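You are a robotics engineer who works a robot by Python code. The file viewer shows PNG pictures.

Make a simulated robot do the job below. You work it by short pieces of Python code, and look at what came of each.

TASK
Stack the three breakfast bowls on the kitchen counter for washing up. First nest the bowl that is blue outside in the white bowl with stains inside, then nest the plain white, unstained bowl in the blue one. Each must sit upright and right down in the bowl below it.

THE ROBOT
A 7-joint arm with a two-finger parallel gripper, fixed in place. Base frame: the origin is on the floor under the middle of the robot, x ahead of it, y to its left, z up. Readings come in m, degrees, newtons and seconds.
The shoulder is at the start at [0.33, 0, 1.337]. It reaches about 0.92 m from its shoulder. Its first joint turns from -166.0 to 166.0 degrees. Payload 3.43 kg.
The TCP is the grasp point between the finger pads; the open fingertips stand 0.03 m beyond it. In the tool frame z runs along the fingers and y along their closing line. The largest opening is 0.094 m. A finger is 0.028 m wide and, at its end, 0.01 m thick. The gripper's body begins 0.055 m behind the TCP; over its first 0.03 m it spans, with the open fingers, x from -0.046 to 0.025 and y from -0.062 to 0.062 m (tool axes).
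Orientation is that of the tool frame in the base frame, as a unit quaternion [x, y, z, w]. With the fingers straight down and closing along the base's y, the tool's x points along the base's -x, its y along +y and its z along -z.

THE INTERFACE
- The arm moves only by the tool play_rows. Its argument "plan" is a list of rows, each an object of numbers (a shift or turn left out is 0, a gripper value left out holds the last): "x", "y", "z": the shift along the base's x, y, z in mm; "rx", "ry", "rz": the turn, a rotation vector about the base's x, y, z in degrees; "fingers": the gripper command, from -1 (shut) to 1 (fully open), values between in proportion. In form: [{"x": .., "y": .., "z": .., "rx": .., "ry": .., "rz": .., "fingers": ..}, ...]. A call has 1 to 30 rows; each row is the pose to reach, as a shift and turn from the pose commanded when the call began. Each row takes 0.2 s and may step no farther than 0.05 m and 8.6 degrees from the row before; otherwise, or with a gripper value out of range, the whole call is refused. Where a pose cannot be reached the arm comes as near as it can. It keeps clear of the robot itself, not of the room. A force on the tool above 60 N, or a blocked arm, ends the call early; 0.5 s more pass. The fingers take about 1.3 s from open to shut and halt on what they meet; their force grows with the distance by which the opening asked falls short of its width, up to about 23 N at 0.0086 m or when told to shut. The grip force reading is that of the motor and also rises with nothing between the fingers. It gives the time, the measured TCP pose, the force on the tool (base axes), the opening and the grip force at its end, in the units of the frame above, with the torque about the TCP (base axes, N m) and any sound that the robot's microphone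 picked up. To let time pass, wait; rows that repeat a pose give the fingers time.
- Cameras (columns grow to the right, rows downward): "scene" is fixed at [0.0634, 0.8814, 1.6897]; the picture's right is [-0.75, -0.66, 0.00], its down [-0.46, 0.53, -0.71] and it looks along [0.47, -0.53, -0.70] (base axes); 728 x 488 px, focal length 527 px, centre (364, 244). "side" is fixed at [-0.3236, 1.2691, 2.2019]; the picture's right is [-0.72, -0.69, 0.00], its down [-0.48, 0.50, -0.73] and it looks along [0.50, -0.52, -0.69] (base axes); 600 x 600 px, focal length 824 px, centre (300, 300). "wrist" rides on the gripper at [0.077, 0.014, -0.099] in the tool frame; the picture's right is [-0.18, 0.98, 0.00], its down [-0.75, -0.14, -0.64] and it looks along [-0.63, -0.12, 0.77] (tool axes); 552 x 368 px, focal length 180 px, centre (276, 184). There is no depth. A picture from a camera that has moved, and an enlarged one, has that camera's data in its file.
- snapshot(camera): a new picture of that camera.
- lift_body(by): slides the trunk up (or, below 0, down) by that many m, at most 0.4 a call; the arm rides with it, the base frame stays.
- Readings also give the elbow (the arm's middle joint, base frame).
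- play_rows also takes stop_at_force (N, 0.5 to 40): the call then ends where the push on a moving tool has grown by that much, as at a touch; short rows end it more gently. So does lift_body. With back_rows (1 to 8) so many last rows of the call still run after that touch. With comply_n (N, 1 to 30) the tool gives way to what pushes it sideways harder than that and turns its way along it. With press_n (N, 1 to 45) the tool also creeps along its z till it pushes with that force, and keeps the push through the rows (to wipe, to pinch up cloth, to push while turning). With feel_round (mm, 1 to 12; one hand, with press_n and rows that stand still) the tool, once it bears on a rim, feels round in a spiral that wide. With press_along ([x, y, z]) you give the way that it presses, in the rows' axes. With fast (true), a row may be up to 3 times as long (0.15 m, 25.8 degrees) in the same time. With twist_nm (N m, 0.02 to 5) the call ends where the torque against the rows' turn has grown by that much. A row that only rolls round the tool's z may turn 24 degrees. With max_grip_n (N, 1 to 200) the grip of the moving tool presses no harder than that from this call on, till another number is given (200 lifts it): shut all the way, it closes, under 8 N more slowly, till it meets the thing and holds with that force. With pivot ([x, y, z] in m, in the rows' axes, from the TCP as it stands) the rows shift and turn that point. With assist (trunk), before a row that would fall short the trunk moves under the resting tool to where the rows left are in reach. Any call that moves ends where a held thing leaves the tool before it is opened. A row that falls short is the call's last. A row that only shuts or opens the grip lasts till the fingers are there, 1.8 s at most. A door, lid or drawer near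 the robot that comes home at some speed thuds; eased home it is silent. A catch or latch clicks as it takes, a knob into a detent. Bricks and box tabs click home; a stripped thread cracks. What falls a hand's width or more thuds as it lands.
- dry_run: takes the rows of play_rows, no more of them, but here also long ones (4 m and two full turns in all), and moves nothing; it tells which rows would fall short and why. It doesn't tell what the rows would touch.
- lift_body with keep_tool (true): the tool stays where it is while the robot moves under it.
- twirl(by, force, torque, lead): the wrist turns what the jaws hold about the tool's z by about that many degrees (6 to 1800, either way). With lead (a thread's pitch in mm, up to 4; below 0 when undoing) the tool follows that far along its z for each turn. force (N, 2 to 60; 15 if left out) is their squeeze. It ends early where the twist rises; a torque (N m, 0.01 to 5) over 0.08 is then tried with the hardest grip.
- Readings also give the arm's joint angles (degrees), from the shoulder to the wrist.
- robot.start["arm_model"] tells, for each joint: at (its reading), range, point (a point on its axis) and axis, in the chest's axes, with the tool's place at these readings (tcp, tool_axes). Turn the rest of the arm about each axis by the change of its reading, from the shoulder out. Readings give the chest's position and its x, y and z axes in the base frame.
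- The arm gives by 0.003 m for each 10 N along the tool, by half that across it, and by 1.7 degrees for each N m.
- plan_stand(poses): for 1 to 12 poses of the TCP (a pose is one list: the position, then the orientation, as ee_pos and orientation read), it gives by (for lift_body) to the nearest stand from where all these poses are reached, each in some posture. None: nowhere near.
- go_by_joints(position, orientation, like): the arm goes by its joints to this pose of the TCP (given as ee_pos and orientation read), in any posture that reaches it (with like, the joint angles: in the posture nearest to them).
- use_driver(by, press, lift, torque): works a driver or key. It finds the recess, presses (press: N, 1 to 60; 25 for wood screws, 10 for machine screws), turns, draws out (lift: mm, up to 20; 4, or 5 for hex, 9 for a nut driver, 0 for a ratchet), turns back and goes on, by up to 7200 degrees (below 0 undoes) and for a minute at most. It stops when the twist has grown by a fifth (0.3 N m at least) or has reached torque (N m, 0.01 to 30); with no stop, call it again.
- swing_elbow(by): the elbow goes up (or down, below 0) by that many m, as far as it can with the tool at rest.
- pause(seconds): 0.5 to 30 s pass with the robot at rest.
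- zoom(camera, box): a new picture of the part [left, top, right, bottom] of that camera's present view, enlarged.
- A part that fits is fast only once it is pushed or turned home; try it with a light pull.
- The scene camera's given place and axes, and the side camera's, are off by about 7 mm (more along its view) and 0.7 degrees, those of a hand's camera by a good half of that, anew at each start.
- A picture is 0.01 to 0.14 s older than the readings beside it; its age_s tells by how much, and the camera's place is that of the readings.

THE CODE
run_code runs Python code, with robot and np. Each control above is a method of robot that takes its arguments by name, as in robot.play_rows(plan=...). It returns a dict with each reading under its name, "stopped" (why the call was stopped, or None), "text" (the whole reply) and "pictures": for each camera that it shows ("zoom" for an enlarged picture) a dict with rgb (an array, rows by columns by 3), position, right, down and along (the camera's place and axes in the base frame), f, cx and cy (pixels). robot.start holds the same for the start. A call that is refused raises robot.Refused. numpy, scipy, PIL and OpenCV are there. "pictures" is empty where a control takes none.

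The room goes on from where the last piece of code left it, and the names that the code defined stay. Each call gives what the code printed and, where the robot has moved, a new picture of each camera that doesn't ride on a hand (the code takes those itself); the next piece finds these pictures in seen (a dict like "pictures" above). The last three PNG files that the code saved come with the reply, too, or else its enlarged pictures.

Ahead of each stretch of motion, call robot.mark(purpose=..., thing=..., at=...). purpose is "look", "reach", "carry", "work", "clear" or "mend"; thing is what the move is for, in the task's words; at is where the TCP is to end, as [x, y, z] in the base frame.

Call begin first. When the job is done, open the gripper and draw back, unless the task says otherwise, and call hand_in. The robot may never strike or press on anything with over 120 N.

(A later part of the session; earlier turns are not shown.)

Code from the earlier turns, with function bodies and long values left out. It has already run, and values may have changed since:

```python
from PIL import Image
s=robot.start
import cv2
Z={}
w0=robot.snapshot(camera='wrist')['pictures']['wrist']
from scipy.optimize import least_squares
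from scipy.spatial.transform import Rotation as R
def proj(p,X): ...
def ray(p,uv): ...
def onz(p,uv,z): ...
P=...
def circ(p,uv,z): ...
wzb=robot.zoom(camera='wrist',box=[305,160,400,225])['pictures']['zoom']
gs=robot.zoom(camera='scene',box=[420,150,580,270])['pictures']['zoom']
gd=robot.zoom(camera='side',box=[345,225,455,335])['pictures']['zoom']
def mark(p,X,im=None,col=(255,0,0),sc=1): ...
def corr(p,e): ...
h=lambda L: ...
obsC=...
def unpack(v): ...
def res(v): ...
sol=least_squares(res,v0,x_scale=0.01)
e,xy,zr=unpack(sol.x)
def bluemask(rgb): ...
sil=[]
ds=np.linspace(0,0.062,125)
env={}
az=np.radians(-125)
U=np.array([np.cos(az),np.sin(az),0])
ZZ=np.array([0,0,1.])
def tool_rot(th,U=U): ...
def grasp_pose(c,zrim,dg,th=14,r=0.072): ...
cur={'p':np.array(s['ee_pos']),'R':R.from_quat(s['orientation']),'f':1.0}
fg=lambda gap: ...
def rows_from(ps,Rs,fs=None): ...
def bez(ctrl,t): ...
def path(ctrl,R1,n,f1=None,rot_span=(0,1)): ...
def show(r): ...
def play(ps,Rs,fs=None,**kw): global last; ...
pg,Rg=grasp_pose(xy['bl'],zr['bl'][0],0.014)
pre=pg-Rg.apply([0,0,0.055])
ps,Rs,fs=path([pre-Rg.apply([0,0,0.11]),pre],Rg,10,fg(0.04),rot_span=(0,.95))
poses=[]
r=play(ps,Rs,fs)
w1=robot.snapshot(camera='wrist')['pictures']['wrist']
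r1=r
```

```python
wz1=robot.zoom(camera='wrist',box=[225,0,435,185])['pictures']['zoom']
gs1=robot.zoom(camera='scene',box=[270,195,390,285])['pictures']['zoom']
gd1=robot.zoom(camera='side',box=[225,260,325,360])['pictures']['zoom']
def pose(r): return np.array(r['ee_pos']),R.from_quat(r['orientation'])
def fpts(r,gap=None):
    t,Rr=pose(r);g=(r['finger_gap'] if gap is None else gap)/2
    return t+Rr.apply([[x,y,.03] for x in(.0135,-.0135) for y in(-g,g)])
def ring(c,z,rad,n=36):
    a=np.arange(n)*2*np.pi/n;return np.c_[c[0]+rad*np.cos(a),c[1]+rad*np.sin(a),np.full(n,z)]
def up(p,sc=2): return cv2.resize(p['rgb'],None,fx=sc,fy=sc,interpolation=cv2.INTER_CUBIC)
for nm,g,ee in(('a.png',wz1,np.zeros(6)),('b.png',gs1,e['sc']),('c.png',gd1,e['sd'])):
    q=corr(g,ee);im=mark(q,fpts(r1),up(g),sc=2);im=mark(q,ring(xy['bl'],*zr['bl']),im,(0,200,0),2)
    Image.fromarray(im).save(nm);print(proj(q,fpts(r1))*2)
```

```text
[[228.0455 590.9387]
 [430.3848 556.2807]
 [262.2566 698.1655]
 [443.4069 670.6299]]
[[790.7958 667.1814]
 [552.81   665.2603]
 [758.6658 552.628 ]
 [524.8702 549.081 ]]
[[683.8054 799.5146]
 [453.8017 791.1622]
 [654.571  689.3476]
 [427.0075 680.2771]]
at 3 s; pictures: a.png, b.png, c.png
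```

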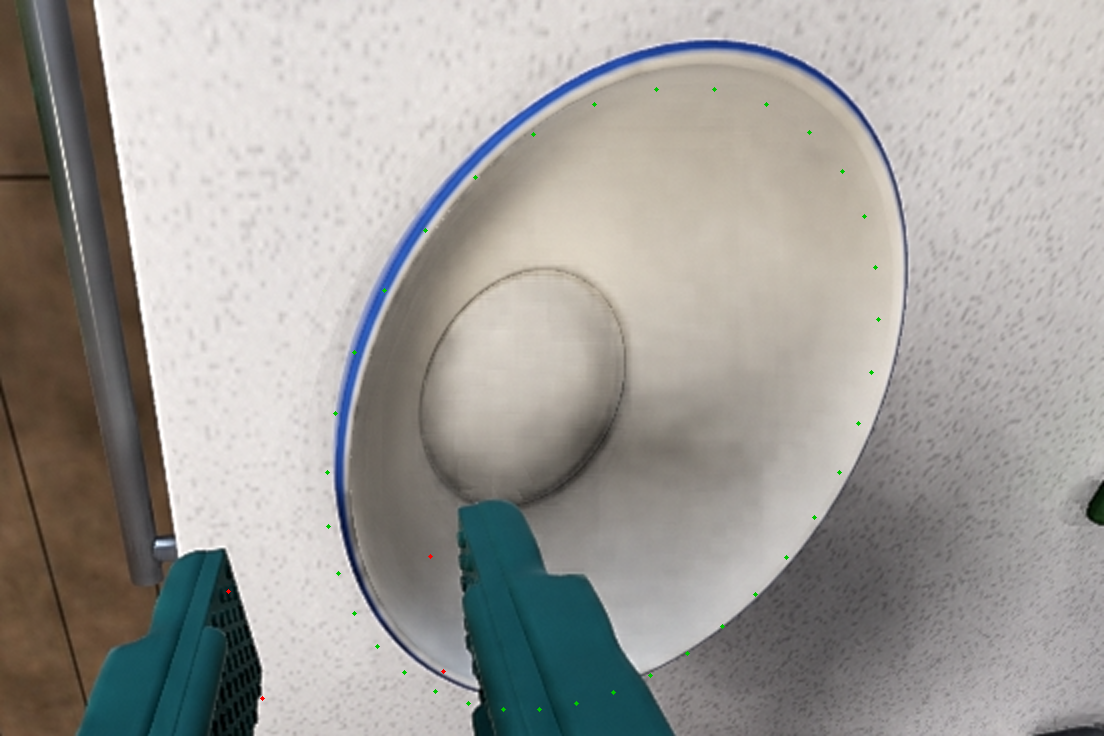

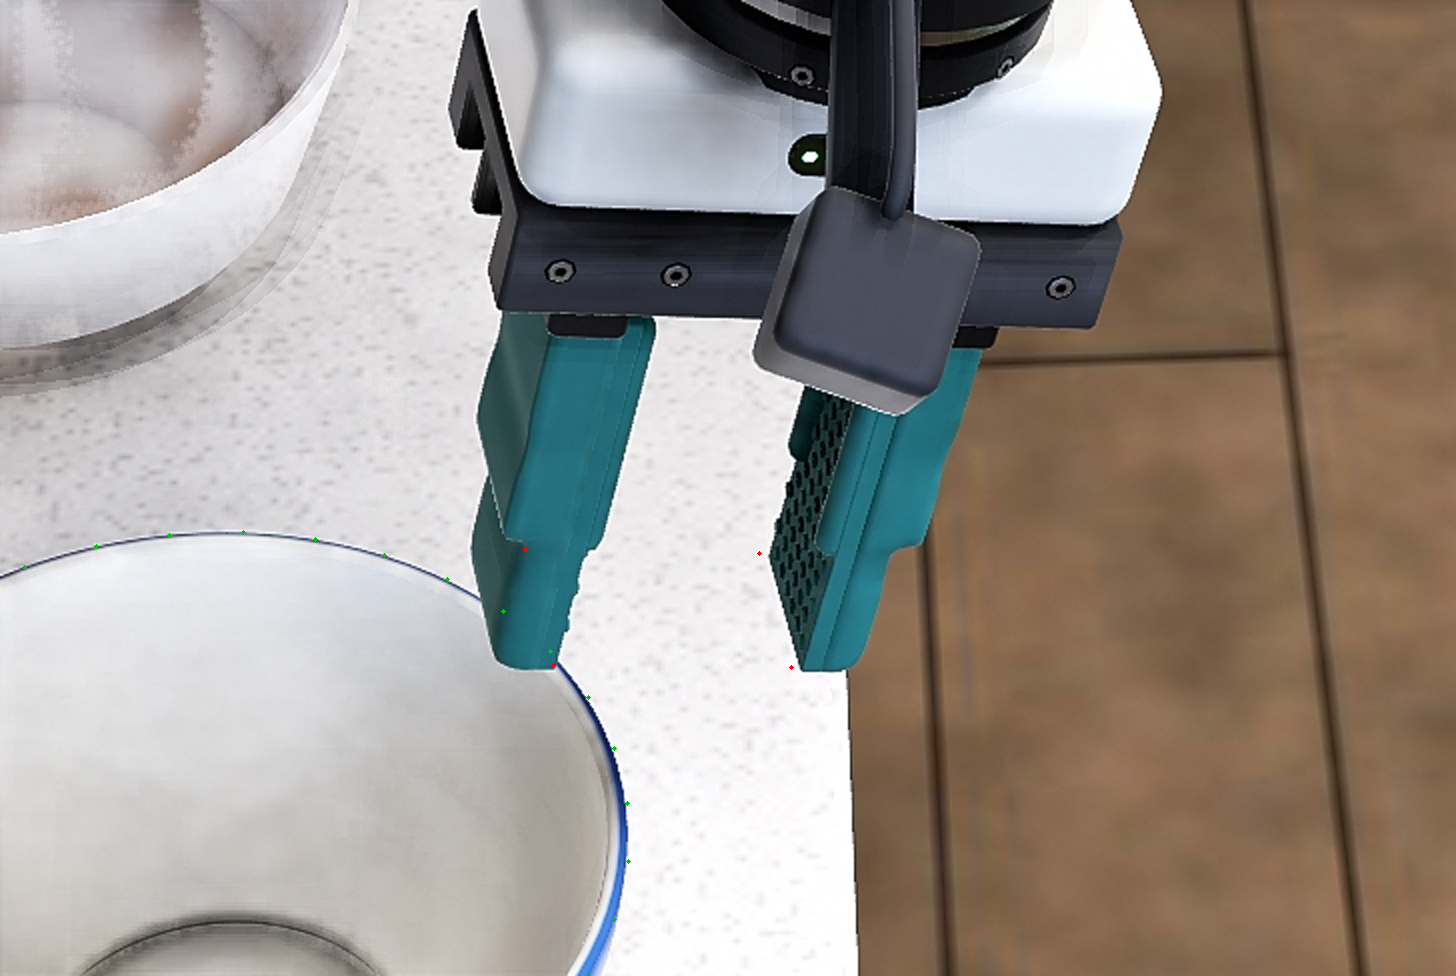

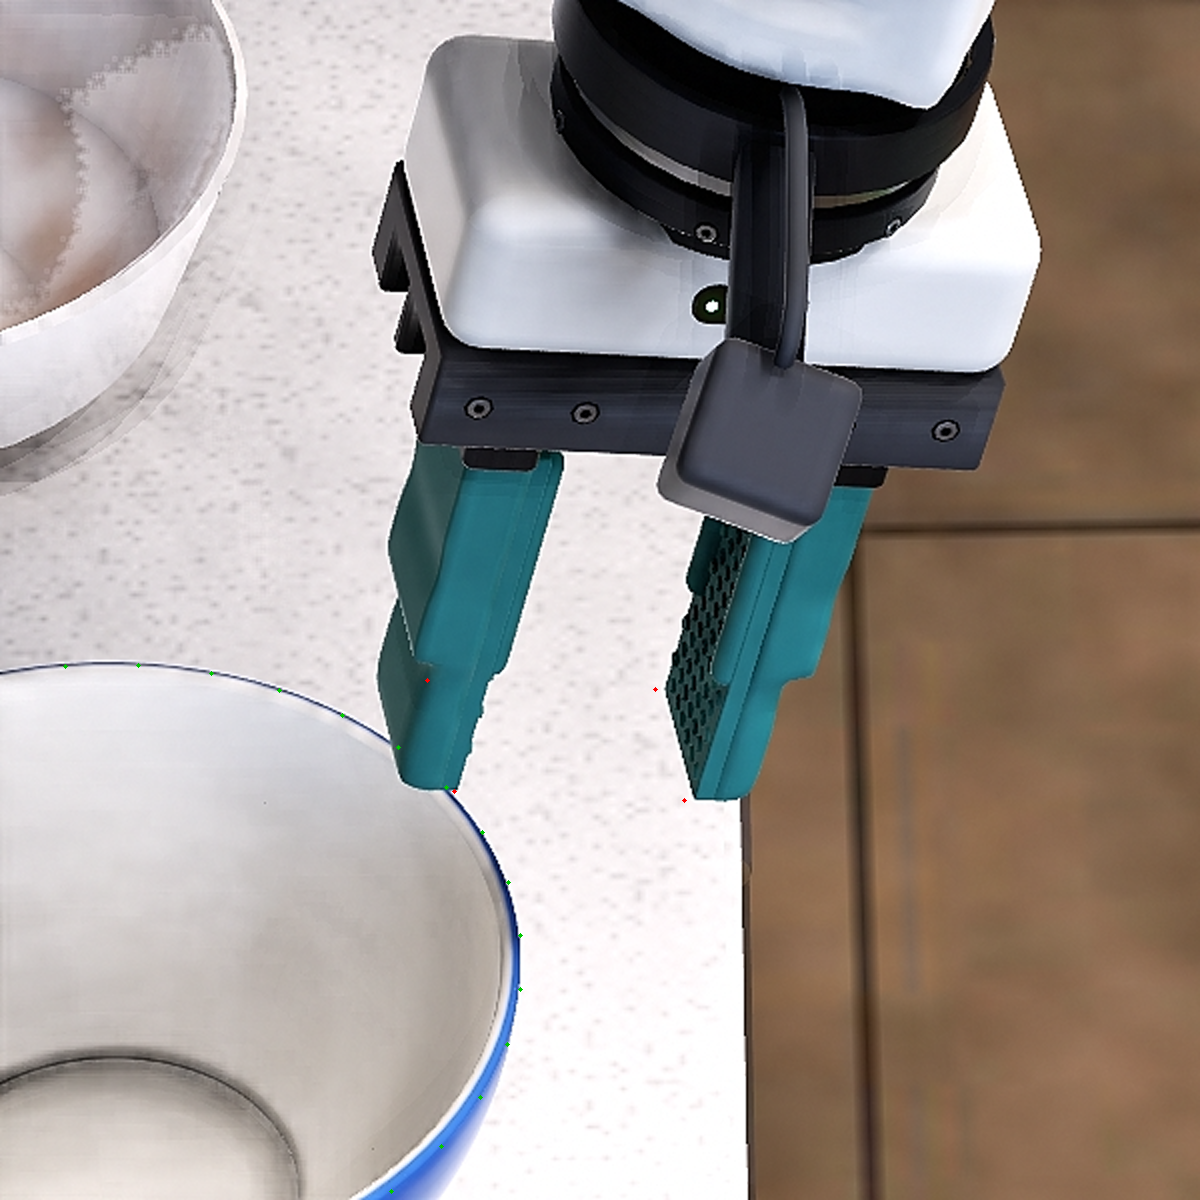

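```python
r0=s
def wcorr(p,r,ew):
    t,Rr=pose(r);return corr(p,np.r_[Rr.apply(ew[:3]),Rr.apply(ew[3:])])
def cam(c,p,r,e): return wcorr(p,r,e['w']) if c=='w' else corr(p,e[c])
OC=[(('w' if c=='w0' else c),p,r0,k,uv) for c,p,k,uv in obsC]
OC+=[('w',wz1,r1,'bl',h([(335,460),(345,370),(375,290),(420,215),(480,148),(550,92),(630,53),(710,40),(790,55),(850,100),(890,165),(908,260),(898,360),(865,455),(820,530),(760,595),(700,645),(645,674),(470,692),(415,665),(370,610),(343,540)])),
('w',wz1,r1,'blb',h([(421,410),(430,360),(460,310),(500,279),(545,267),(590,282),(617,320),(625,365),(617,415),(590,460),(545,495),(455,490),(430,455)]))]
# tool points
f2=lambda uv:h(uv)-0.25
OT=[]
for k,uv in zip(['s1','s2','s3','s4'],[(268,521),(385,510),(709,479),(865,464)]): OT.append(('w',w0,r0,k,f2(uv)))
for k,uv in zip(['s4','s3','s2','s1'],[(634,427),(697,369),(841,239),(899,188)]): OT.append(('sc',gs,r0,k,f2(uv)))
for k,uv in zip(['s4','s3','s2'],[(546,637),(619,580),(792,448)]): OT.append(('sd',gd,r0,k,f2(uv)))
for k,uv in zip(['s4','s3','s1'],[(560,271),(676,274),(1060,287)]): OT.append(('sc',gs1,r1,k,f2(uv)))
for k,uv in zip(['s4','s3','s1'],[(478,408),(585,412),(945,430)]): OT.append(('sd',gd1,r1,k,f2(uv)))
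OT+=[('sc',gs,r0,'f+-',f2((753,563))),('sd',gd,r0,'f+-',f2((782,774))),('sc',gs1,r1,'f+-',f2((803,671))),('sd',gd1,r1,'f+-',f2((697,799))),('w',w0,r0,'f+-',f2((425,289))),('w',wz1,r1,'f+-',f2((224,549))),
('sc',gs,r0,'f--',f2((622,494))),('sd',gd,r0,'f--',f2((652,697))),('sc',gs1,r1,'f--',f2((769,553))),('sd',gd1,r1,'f--',f2((665,688))),('w',w0,r0,'f--',f2((449,349))),('w',wz1,r1,'f--',f2((262,672))),
('sc',gs1,r1,'f++',f2((555,669))),('sd',gd1,r1,'f++',f2((456,789))),('w',wz1,r1,'f++',f2((459,507))),('w',w0,r0,'f++',f2((694,241)))]
cams=['sc','sd','w'];sig={'sc':(.007,.6),'sd':(.007,.6),'w':(.006,.5)}
def unpack2(v):
    e,xy,zr=unpack(v[:38]);return e,xy,zr,v[38:]
def tpt(k,T,r):
    if k[0]=='s': return np.array([T[0],{'1':-T[2],'2':-T[3],'3':T[3],'4':T[2]}[k[1]],T[1]])
    return np.array([T[4] if k[1]=='+' else T[5],(1 if k[2]=='+' else -1)*(r['finger_gap']/2+T[6]),T[7]])
def res2(v):
    e,xy,zr,T=unpack2(v);o=[]
    for c in cams: o+=list(e[c][:3]/sig[c][0])+list(e[c][3:]/np.radians(sig[c][1]))
    o+=[(T[7]-.03)/.002,(T[4]+T[5])/.002]
    for c,p,r,k,uv in OC:
        X=onz(cam(c,p,r,e),uv,zr[k][0])
        o+=list((np.linalg.norm(X[:,:2]-xy[k[:2]],axis=1)-zr[k][1])/0.001)
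    for c,p,r,k,uv in OT:
        q=cam(c,p,r,e);t,Rr=pose(r);X=t+Rr.apply(tpt(k,T,r));d=(X-q['position'])@q['along']
        o+=list((proj(q,X)[0]-uv)*d/q['f']/0.0005)
    return np.array(o)
v1=np.r_[sol.x,.025,-.06,.045,.025,.0135,-.0135,.001,.03];v1[12:18]=0
sol2=least_squares(res2,v1,x_scale=0.01)
e,xy,zr,T=unpack2(sol2.x);print(e,xy,zr,T,np.std(sol2.fun),sep='\n')
sd=np.sqrt(np.diag(np.linalg.inv(sol2.jac.T@sol2.jac)));print(unpack2(sd))
for o,rr in zip(OT,sol2.fun[-2*len(OT):].reshape(-1,2)): print(o[0],o[3],rr*0.5)
```

```text
{'sc': array([-0.004 ,  0.0057,  0.0157,  0.0035,  0.0194,  0.0021]), 'sd': array([ 0.0036, -0.0038,  0.0037, -0.0015,  0.0012, -0.0057]), 'w': array([-0.0111, -0.0048,  0.0079,  0.0002,  0.0036, -0.0058])}
{'st': array([0.8033, 0.3677]), 'bl': array([0.587 , 0.5066]), 'wh': array([0.4133, 0.6293])}
{'st': array([0.9568, 0.0754]), 'bl': array([0.9785, 0.0744]), 'wh': array([0.9784, 0.0749]), 'stm': array([0.9179, 0.0571]), 'stb': array([0.8991, 0.0326]), 'blb': array([0.9203, 0.0342]), 'whb': array([0.9205, 0.0344])}
[ 0.024  -0.0641  0.0395  0.0215  0.0141 -0.0133  0.0009  0.0304]
0.6908587073190249
({'sc': array([0.0021, 0.0023, 0.0018, 0.0019, 0.0012, 0.0023]), 'sd': array([0.0033, 0.0037, 0.0029, 0.0018, 0.0012, 0.0022]), 'w': array([0.001 , 0.0003, 0.0017, 0.0017, 0.0011, 0.0019])}, {'st': array([0.0063, 0.0048]), 'bl': array([0.0009, 0.0007]), 'wh': array([0.001 , 0.0008])}, {'st': array([0.0069, 0.0006]), 'bl': array([0.0018, 0.0002]), 'wh': array([0.0021, 0.0002]), 'stm': array([0.0072, 0.0006]), 'stb': array([0.0073, 0.0006]), 'blb': array([0.0019, 0.0002]), 'whb': array([0.0022, 0.0002])}, array([0.0009, 0.0017, 0.0002, 0.0002, 0.0008, 0.0008, 0.0002, 0.0017]))
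w s1 [-0.0233 -0.0271]
w s2 [-0.0927 -0.1347]
w s3 [-0.1318 -0.3389]
w s4 [-0.0707 -0.4225]
sc s4 [0.2487 0.1938]
sc s3 [0.1906 0.2961]
sc s2 [0.0979 0.0909]
sc s1 [-0.0891 -0.0793]
sd s4 [0.1134 0.2306]
sd s3 [0.0973 0.2502]
sd s2 [-0.1711 -0.0062]
sc s4 [-0.0452 -0.3097]
sc s3 [-0.0068 -0.2635]
sc s1 [-0.0562 -0.5821]
sd s4 [-0.0506 -0.311 ]
sd s3 [ 0.0029 -0.1666]
sd s1 [-0.0117 -0.4217]
sc f+- [ 0.0916 -0.1449]
sd f+- [ 0.2377 -0.0622]
sc f+- [-0.3203 -0.1526]
sd f+- [-0.3672  0.0579]
w f+- [-0.8573 -0.8171]
w f+- [0.184  0.7503]
sc f-- [ 0.0286 -0.1868]
sd f-- [ 0.1724 -0.1219]
sc f-- [-0.1689  0.1293]
sd f-- [-0.0319 -0.0085]
w f-- [ 0.241  -1.0121]
w f-- [0.1059 0.9827]
sc f++ [-0.3314  0.0119]
sd f++ [-0.0738  0.4023]
w f++ [0.1586 0.9965]
w f++ [-0.4452 -0.4334]
at 3 s; pictures: none, as the robot has not moved
```

```python
pg,Rg=grasp_pose(xy['bl'],zr['bl'][0],0.014,r=0.0722)
print(pg,cur['p'])
robot.mark(purpose='reach',thing='bowl that is blue outside',at=[float(a) for a in pg])
ps,Rs,fs=path([pg-Rg.apply([0,0,0.03]),pg],Rg,5,fg(0.026))
r2=play(ps,Rs,fs)
wz2=robot.zoom(camera='wrist',box=[215,0,515,200])['pictures']['zoom']
gs2=robot.zoom(camera='scene',box=[235,215,375,315])['pictures']['zoom']
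for nm,c,g in(('a.png','w',wz2),('b.png','sc',gs2)):
    q=cam(c,g,r2,e);im=mark(q,fpts(r2),up(g),sc=2);im=mark(q,ring(xy['bl'],*zr['bl']),im,(0,200,0),2)
    Image.fromarray(im).save(nm)
```

```text
[0.5434 0.4443 0.9941] [0.5315 0.4354 1.0531]
time_s: 4.9
ee_pos: [0.5444, 0.4452, 0.994]
orientation: [0.297, 0.947, 0.118, 0.036]
ft_force: [-0.4, -0.1, -0.3]
moment: [-0.01, -0.03, -0.02]
finger_gap: 0.0306
finger_force: 0.2
joint angles: [-12.8, 75.7, -97.2, 99.4, -117.5, 78.1, -29.6]
elbow: [0.6714, 0.1188, 1.2407]
joints allow a turn about the tool's z of: [240.0, -150.0]
trunk travel left (down, up): [-0.532, 0.078]
chest position: [0.3311, 0.0002, 1.3389]
chest axes: [[1.0, 0.0, -0.0002], [0.0, 1.0, -0.0001], [0.0002, 0.0001, 1.0]]
at 5 s; pictures: scene, side, a.png, b.png
```

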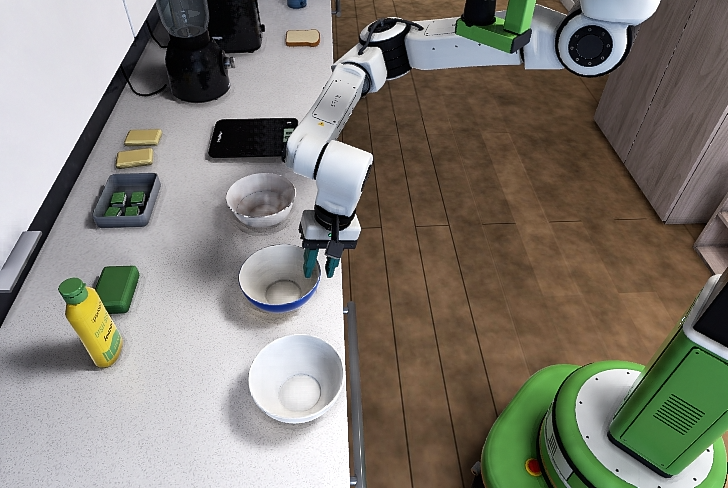

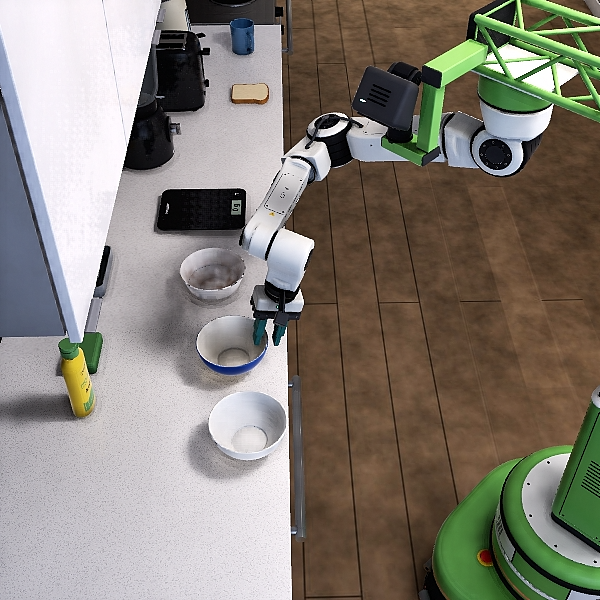

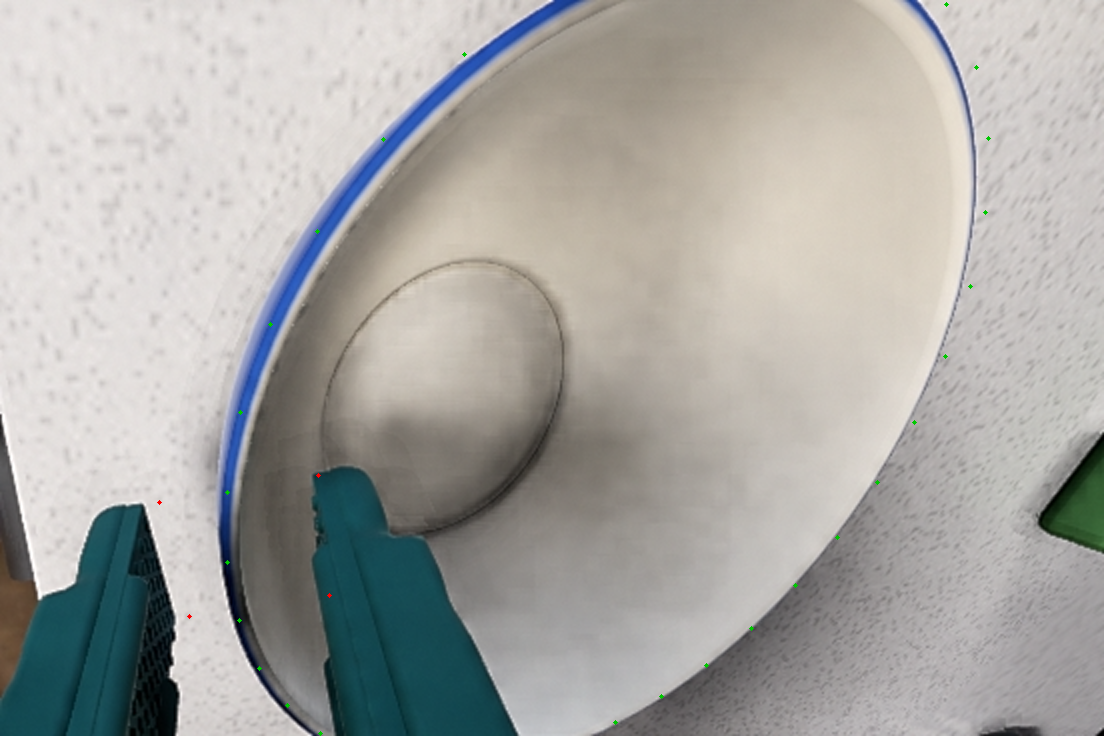

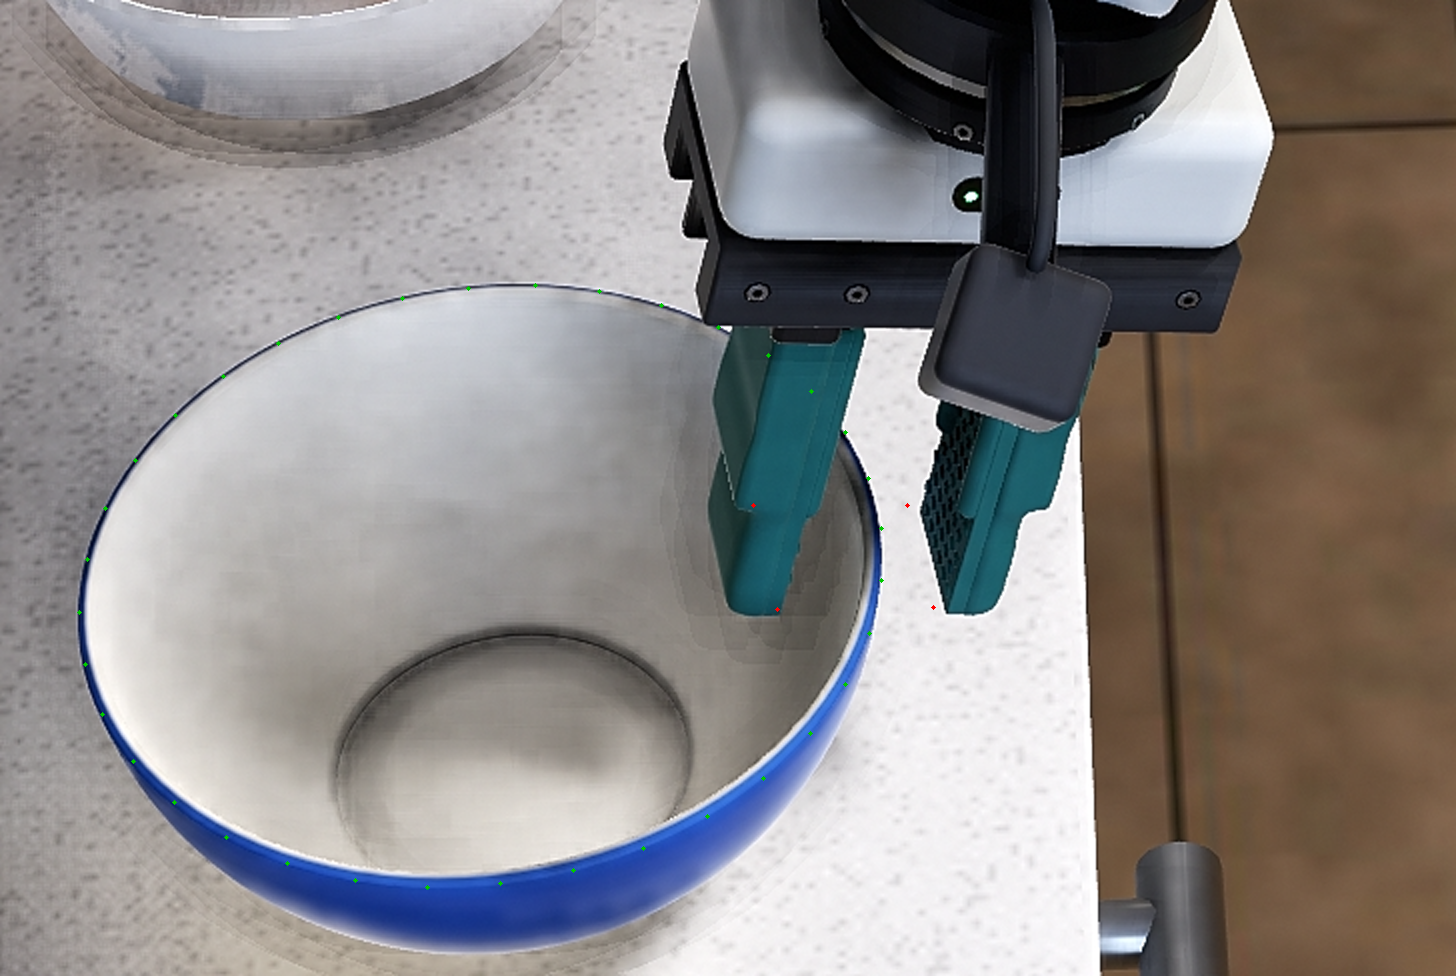

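```python
def edge_refine(p,q,c,z,rad,n=90,span=.006,Rb=None):
    # blue/white boundary on the rim's top, sampled radially from inside outward
    a=p['rgb'].astype(np.float32);b=a[...,2]-a[...,0];out=[]
    for t in np.arange(n)*2*np.pi/n:
        rr=np.linspace(rad-span,rad+span,61)
        X=np.c_[rr*np.cos(t),rr*np.sin(t),0*rr]
        if Rb is not None: X=Rb.apply(X)
        X=X+np.r_[c,z]
        uv=proj(q,X)-0.5
        if uv.min()<1 or uv[:,0].max()>a.shape[1]-2 or uv[:,1].max()>a.shape[0]-2: continue
        m=lambda im:cv2.remap(im,uv[:,:1].astype(np.float32),uv[:,1:].astype(np.float32),cv2.INTER_LINEAR)[:,0]
        v=m(b);g=m(a[...,1]-a[...,0]);bg=m(a[...,2]-a[...,1])
        i=v.argmax()
        if v[i]-v[0]<22 or bg[i]<12 or g[0]>15 or i<3: continue
        th=(v[i]+v[0])/2;j=np.where(v[:i+1]<th)[0].max()
        f=(th-v[j])/(v[j+1]-v[j]);out.append(uv[j]+f*(uv[j+1]-uv[j])+0.5)
    return np.array(out)
def fitring(q,uv,rad,c0,z0):
    f=lambda v:np.linalg.norm(onz(q,uv,v[2])[:,:2]-v[:2],axis=1)-rad
    so=least_squares(f,np.r_[c0,z0],loss='soft_l1',f_scale=.0003,x_scale=.01);return so.x,np.std(so.fun)
EB=[]
for c,p,r in(('sc',Z['sc','bl'],r0),('sd',Z['sd','bl'],r0),('w',wz1,r1),('w',wz2,r2)):
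    q=cam(c,p,r,e);uv=edge_refine(p,q,xy['bl'],zr['bl'][0],0.073);EB.append((c,p,r,uv))
    print(c,len(uv),circ(q,uv,zr['bl'][0]),fitring(q,uv,.0728,xy['bl'],.978))
```

```text
sc 75 [0.5877 0.5062 0.0731 0.0001] (array([0.5853, 0.508 , 0.9819]), np.float64(8.352356165664163e-05))
sd 76 [0.5879 0.5062 0.0732 0.0001] (array([0.5831, 0.5101, 0.985 ]), np.float64(6.28974649452982e-05))
w 48 [0.5871 0.5068 0.0727 0.0001] (array([0.5872, 0.5068, 0.9784]), np.float64(0.00014235070591800915))
w 29 [0.588  0.5051 0.073  0.0001] (array([0.5877, 0.505 , 0.9789]), np.float64(0.00011527471791646118))
at 5 s; pictures: none, as the robot has not moved
```

```python
r3=play([cur['p']],[cur['R']],[-1.0])
wz3=robot.zoom(camera='wrist',box=[215,0,515,200])['pictures']['zoom']
gs3=robot.zoom(camera='scene',box=[235,215,375,315])['pictures']['zoom']
for nm,c,g in(('a.png','w',wz3),('b.png','sc',gs3)):
    q=cam(c,g,r3,e);im=mark(q,fpts(r3),up(g),sc=2);im=mark(q,ring(xy['bl'],*zr['bl']),im,(0,200,0),2)
    Image.fromarray(im).save(nm)
```

```text
time_s: 5.9
ee_pos: [0.5445, 0.4449, 0.9942]
orientation: [0.298, 0.946, 0.12, 0.036]
ft_force: [1.2, -0.6, 2.3]
mean force: [0.38, 0.21, 0.28]
moment: [0.21, -0.13, -0.09]
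finger_gap: 0.0053
finger_force: 23.0
joint angles: [-12.7, 75.7, -97.3, 99.7, -117.9, 78.0, -29.2]
elbow: [0.6724, 0.1159, 1.2454]
joints allow a turn about the tool's z of: [240.0, -150.0]
trunk travel left (down, up): [-0.532, 0.078]
chest position: [0.331, 0.0001, 1.3389]
chest axes: [[1.0, -0.0001, -0.0002], [0.0001, 1.0, -0.0001], [0.0002, 0.0001, 1.0]]
at 6 s; pictures: scene, side, a.png, b.png
```

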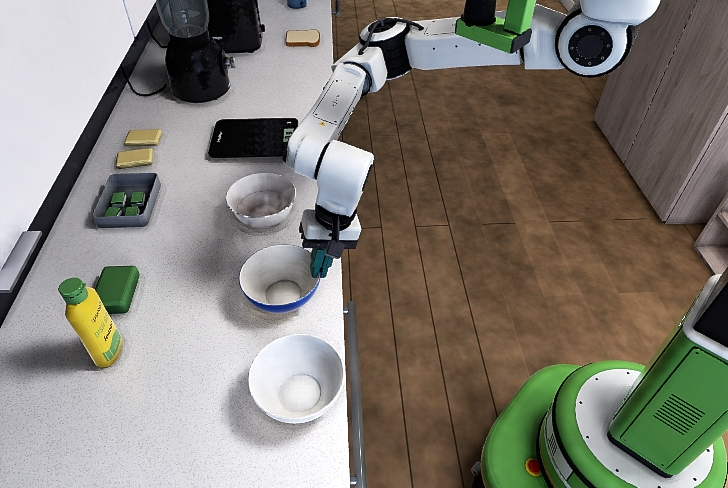

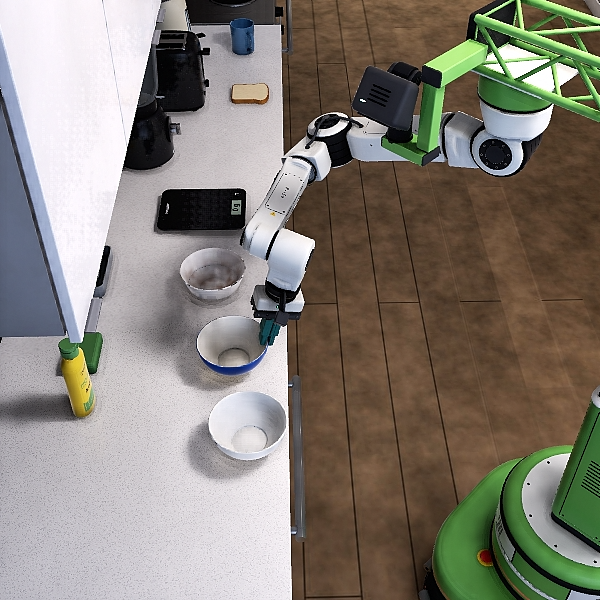

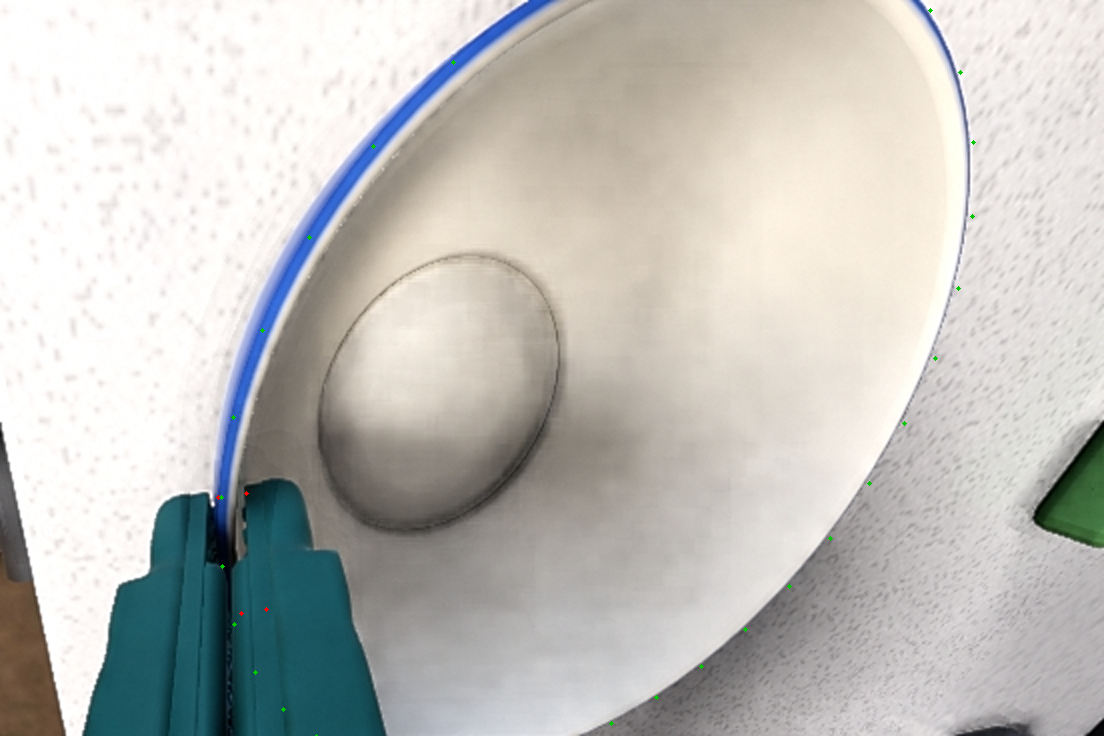

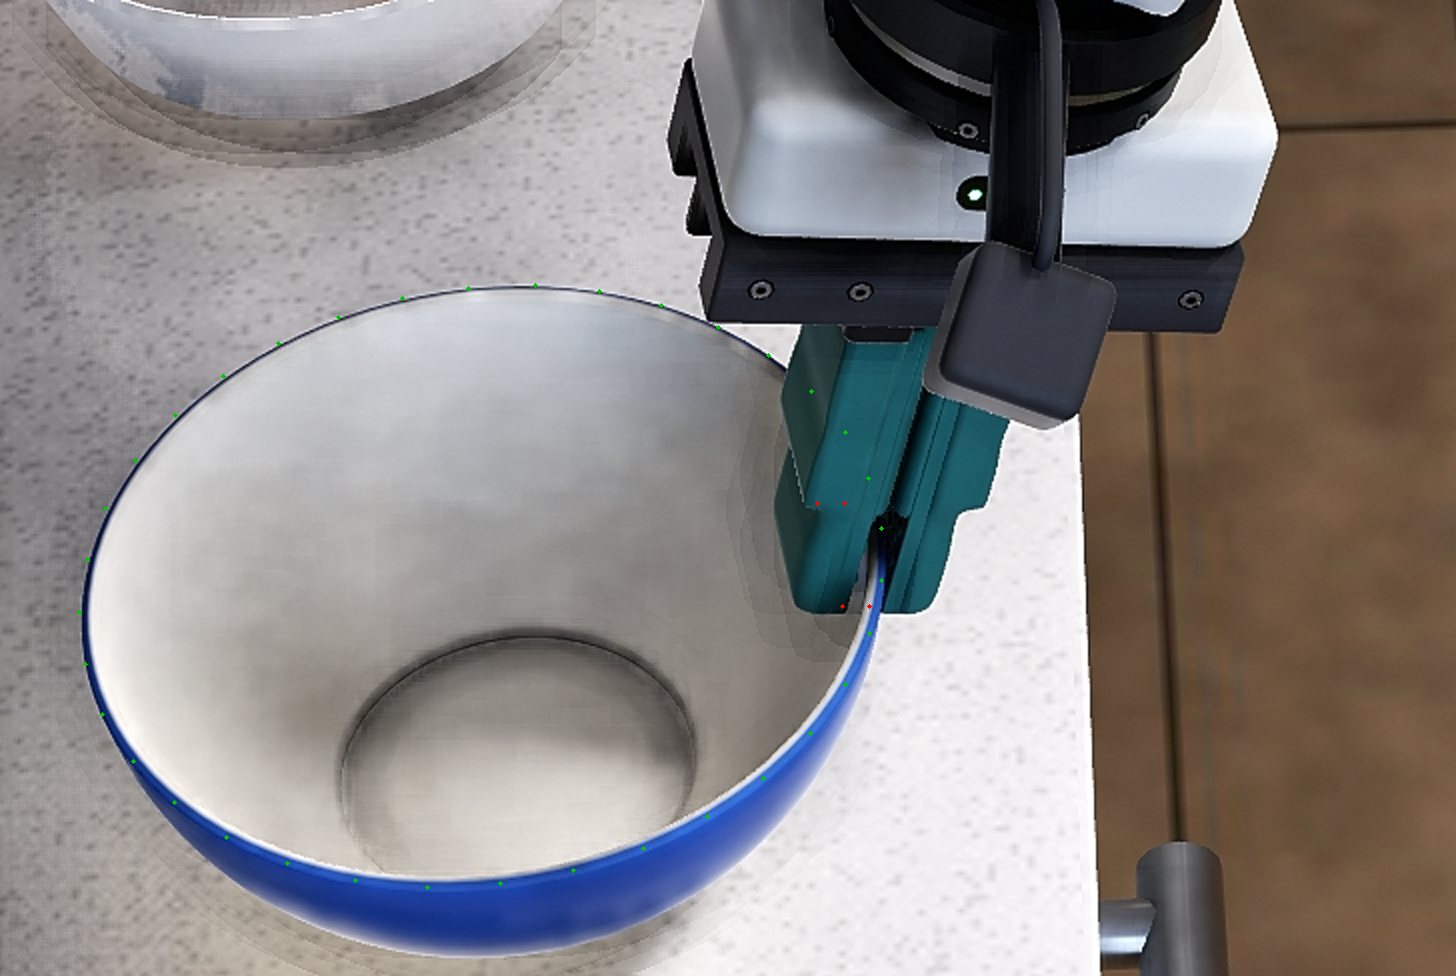

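```python
pst,_=grasp_pose([0.786,0.380],0.99,0.014)
robot.mark(purpose='carry',thing='bowl that is blue outside',at=[float(a) for a in pst])
rowdir=np.array([0.82,-0.57,0])
ps,Rs,fs=path([cur['p']+[0,0,0.035],cur['p']+[0,0,0.055]+rowdir*0.012],cur['R'],5)
r4=play(ps,Rs)
wz4=robot.zoom(camera='wrist',box=[215,0,515,200])['pictures']['zoom']
gs4=robot.zoom(camera='scene',box=[225,190,375,300])['pictures']['zoom']
gd4=robot.zoom(camera='side',box=[180,265,300,385])['pictures']['zoom']
c4=np.r_[xy['bl'],zr['bl'][0]]+pose(r4)[0]-pose(r3)[0]
for nm,c,g in(('a.png','w',wz4),('b.png','sc',gs4),('c.png','sd',gd4)):
    q=cam(c,g,r4,e);im=mark(q,ring(c4[:2],c4[2],.073),up(g),(0,200,0),2)
    Image.fromarray(im).save(nm)
```

```text
time_s: 7.3
ee_pos: [0.5539, 0.4372, 1.0497]
orientation: [0.298, 0.947, 0.117, 0.035]
ft_force: [0.5, 0.1, 0.2]
moment: [0.01, -0.03, 0.02]
finger_gap: 0.0069
finger_force: 0.2
joint angles: [-10.8, 79.8, -92.7, 102.6, -112.6, 82.2, -30.6]
elbow: [0.679, 0.1046, 1.2679]
joints allow a turn about the tool's z of: [230.0, -140.0]
trunk travel left (down, up): [-0.532, 0.078]
chest position: [0.3302, -0.0005, 1.3385]
chest axes: [[1.0, 0.0001, -0.0002], [-0.0001, 1.0, -0.0001], [0.0002, 0.0001, 1.0]]
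at 7 s; pictures: scene, side, a.png, b.png, c.png
```

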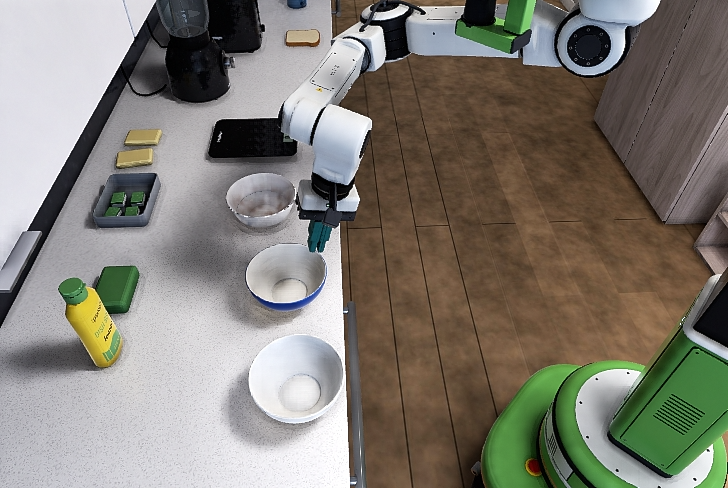

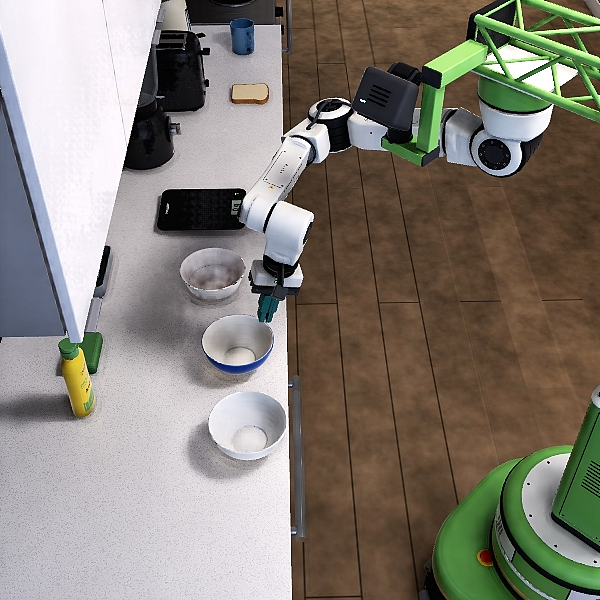

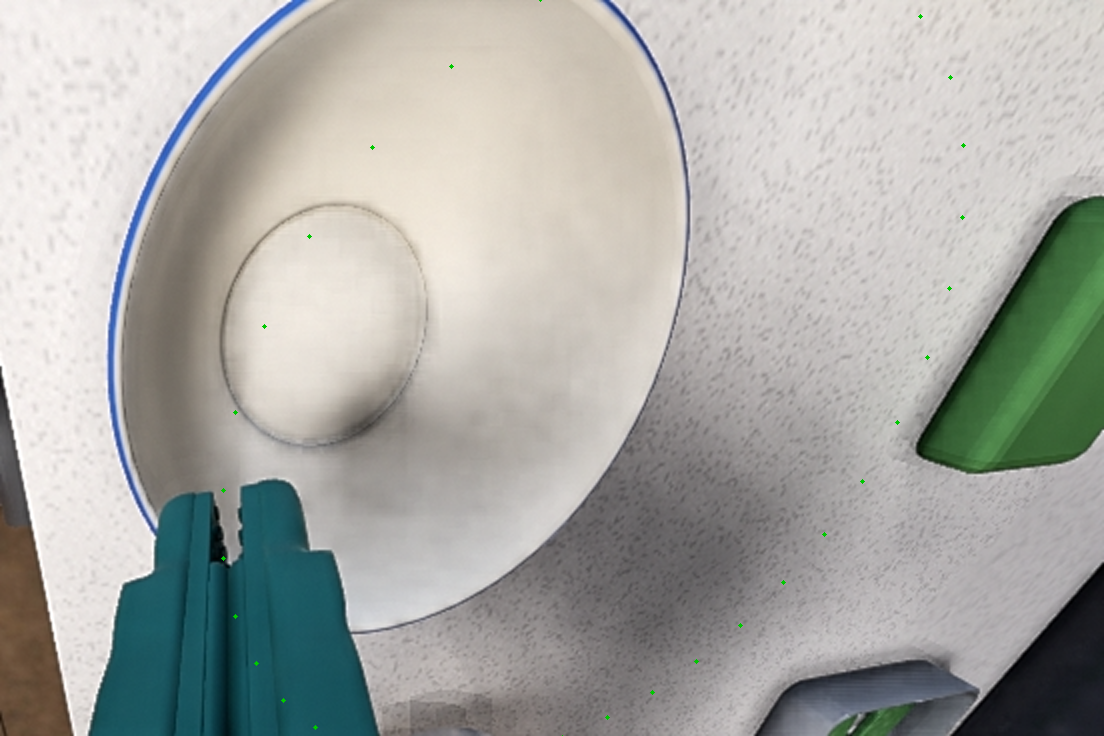

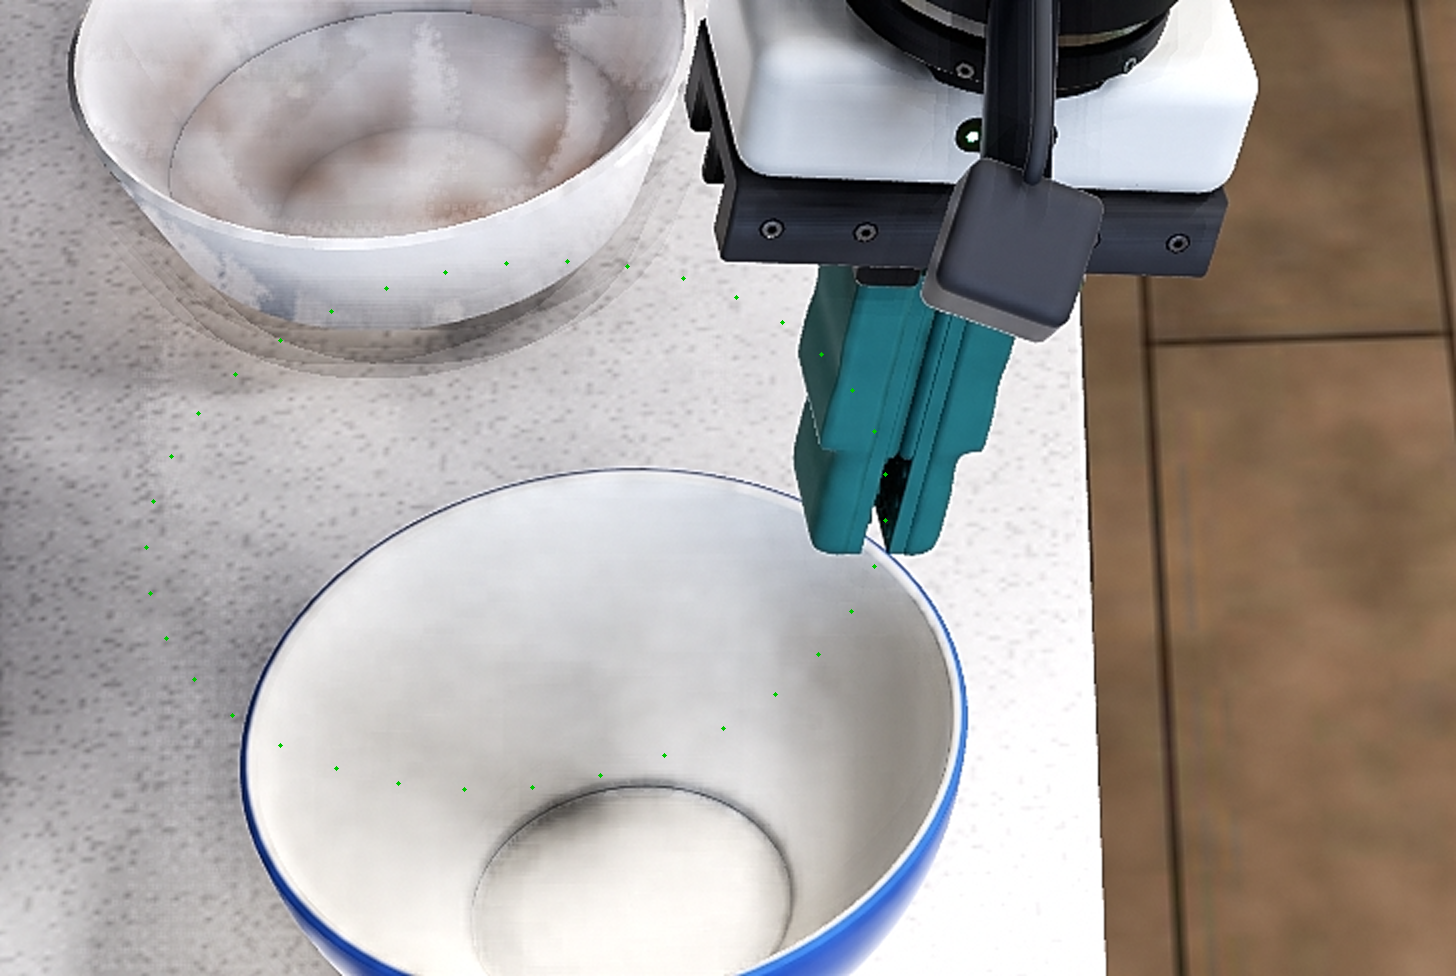

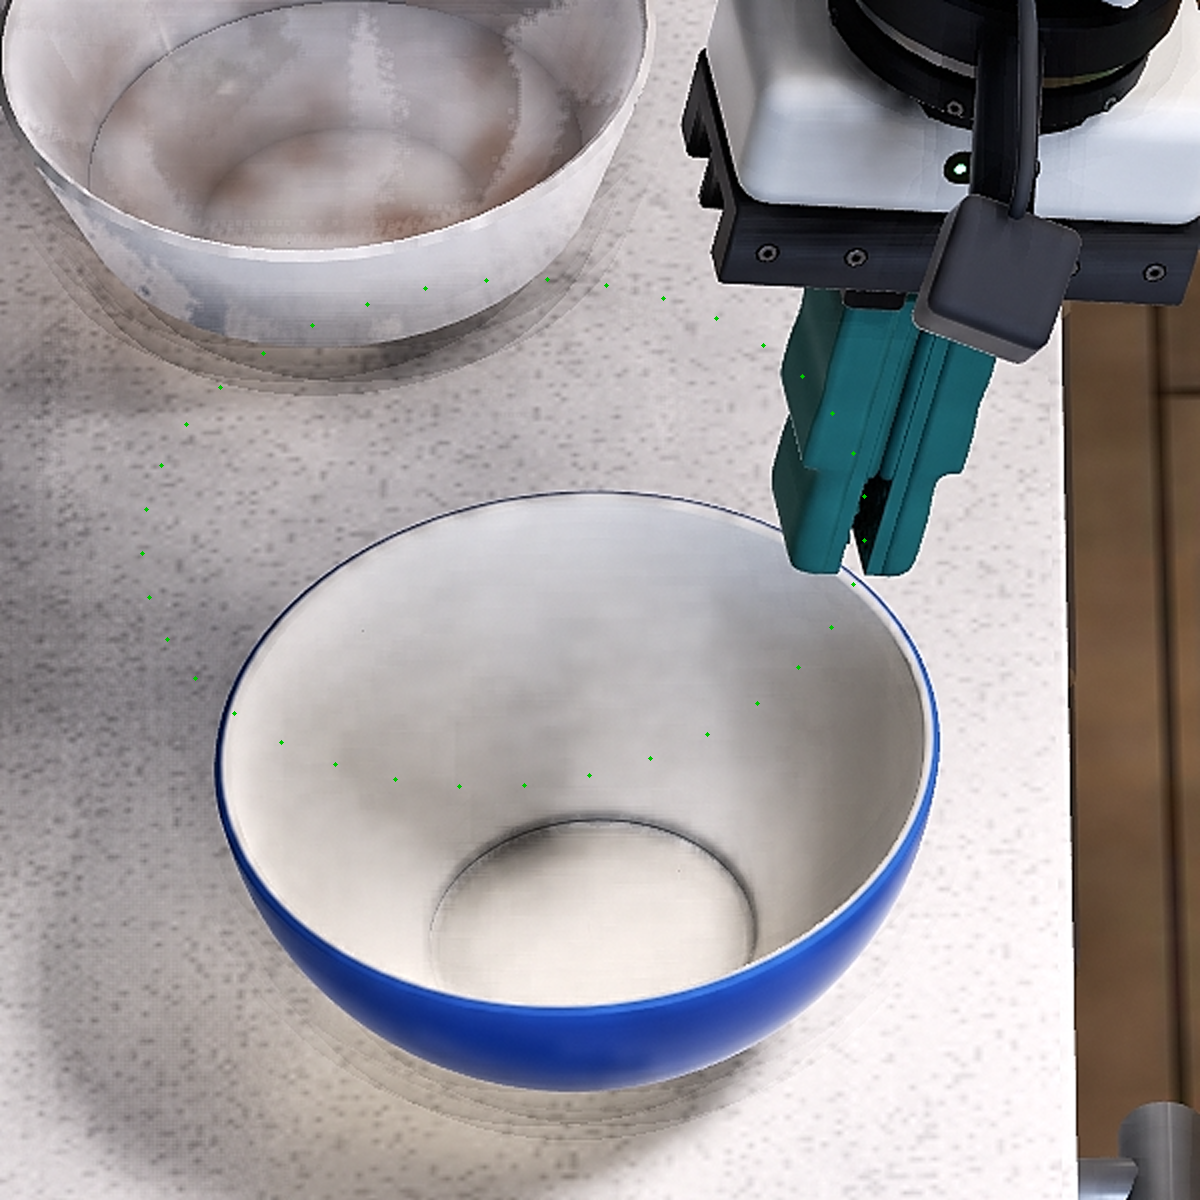

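```python
print(r4['stopped'],r3['stopped'],r2['stopped']);show(r4)
print(rows_from(ps,Rs)[-1])
sn=robot.snapshot(camera='wrist');print(sn['text']);show(sn)
fz=robot.zoom(camera='wrist',box=[235,115,325,200])['pictures']['zoom']
fs_=robot.zoom(camera='side',box=[245,285,295,335])['pictures']['zoom']
Image.fromarray(up(fz)).save('a.png');Image.fromarray(fs_['rgb']).save('b.png')
cb=xy['bl']+U[:2]*0.014
for it in range(2):
  for c,p in(('sc',gs4),('sd',gd4),('w',wz4)):
    q=cam(c,p,r4,e);uv=edge_refine(p,q,cb,zr['bl'][0],0.073,span=.007)
    cc=circ(q,uv,zr['bl'][0]);print(c,len(uv),cc)
  cb=cc[:2]
```

```text
None None None
{'stopped': None, 'time_s': 7.3, 'ee_pos': [0.5539, 0.4372, 1.0497], 'orientation': [0.298, 0.947, 0.117, 0.035], 'ft_force': [0.5, 0.1, 0.2], 'moment': [0.01, -0.03, 0.02], 'finger_gap': 0.0069, 'finger_force': 0.2, 'joint angles': [-10.8, 79.8, -92.7, 102.6, -112.6, 82.2, -30.6], 'elbow': [0.679, 0.1046, 1.2679], "joints allow a turn about the tool's z of": [230.0, -140.0], 'trunk travel left (down, up)': [-0.532, 0.078], 'chest position': [0.3302, -0.0005, 1.3385], 'chest axes': [[1.0, 0.0001, -0.0002], [-0.0001, 1.0, -0.0001], [0.0002, 0.0001, 1.0]]}
{'x': 0.0, 'y': 0.0, 'z': 0.0, 'rx': 0.0, 'ry': 0.0, 'rz': 0.0}
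taken
{'stopped': None, 'taken': ''}
sc 48 [0.5818 0.4955 0.0733 0.0009]
sd 67 [0.5816 0.4962 0.0729 0.0006]
w 27 [0.5836 0.4964 0.0734 0.0001]
sc 49 [0.5817 0.4956 0.0733 0.0008]
sd 66 [0.5816 0.4962 0.0729 0.0006]
w 27 [0.5835 0.4964 0.0734 0.0001]
at 7 s; pictures: a.png, b.png
```

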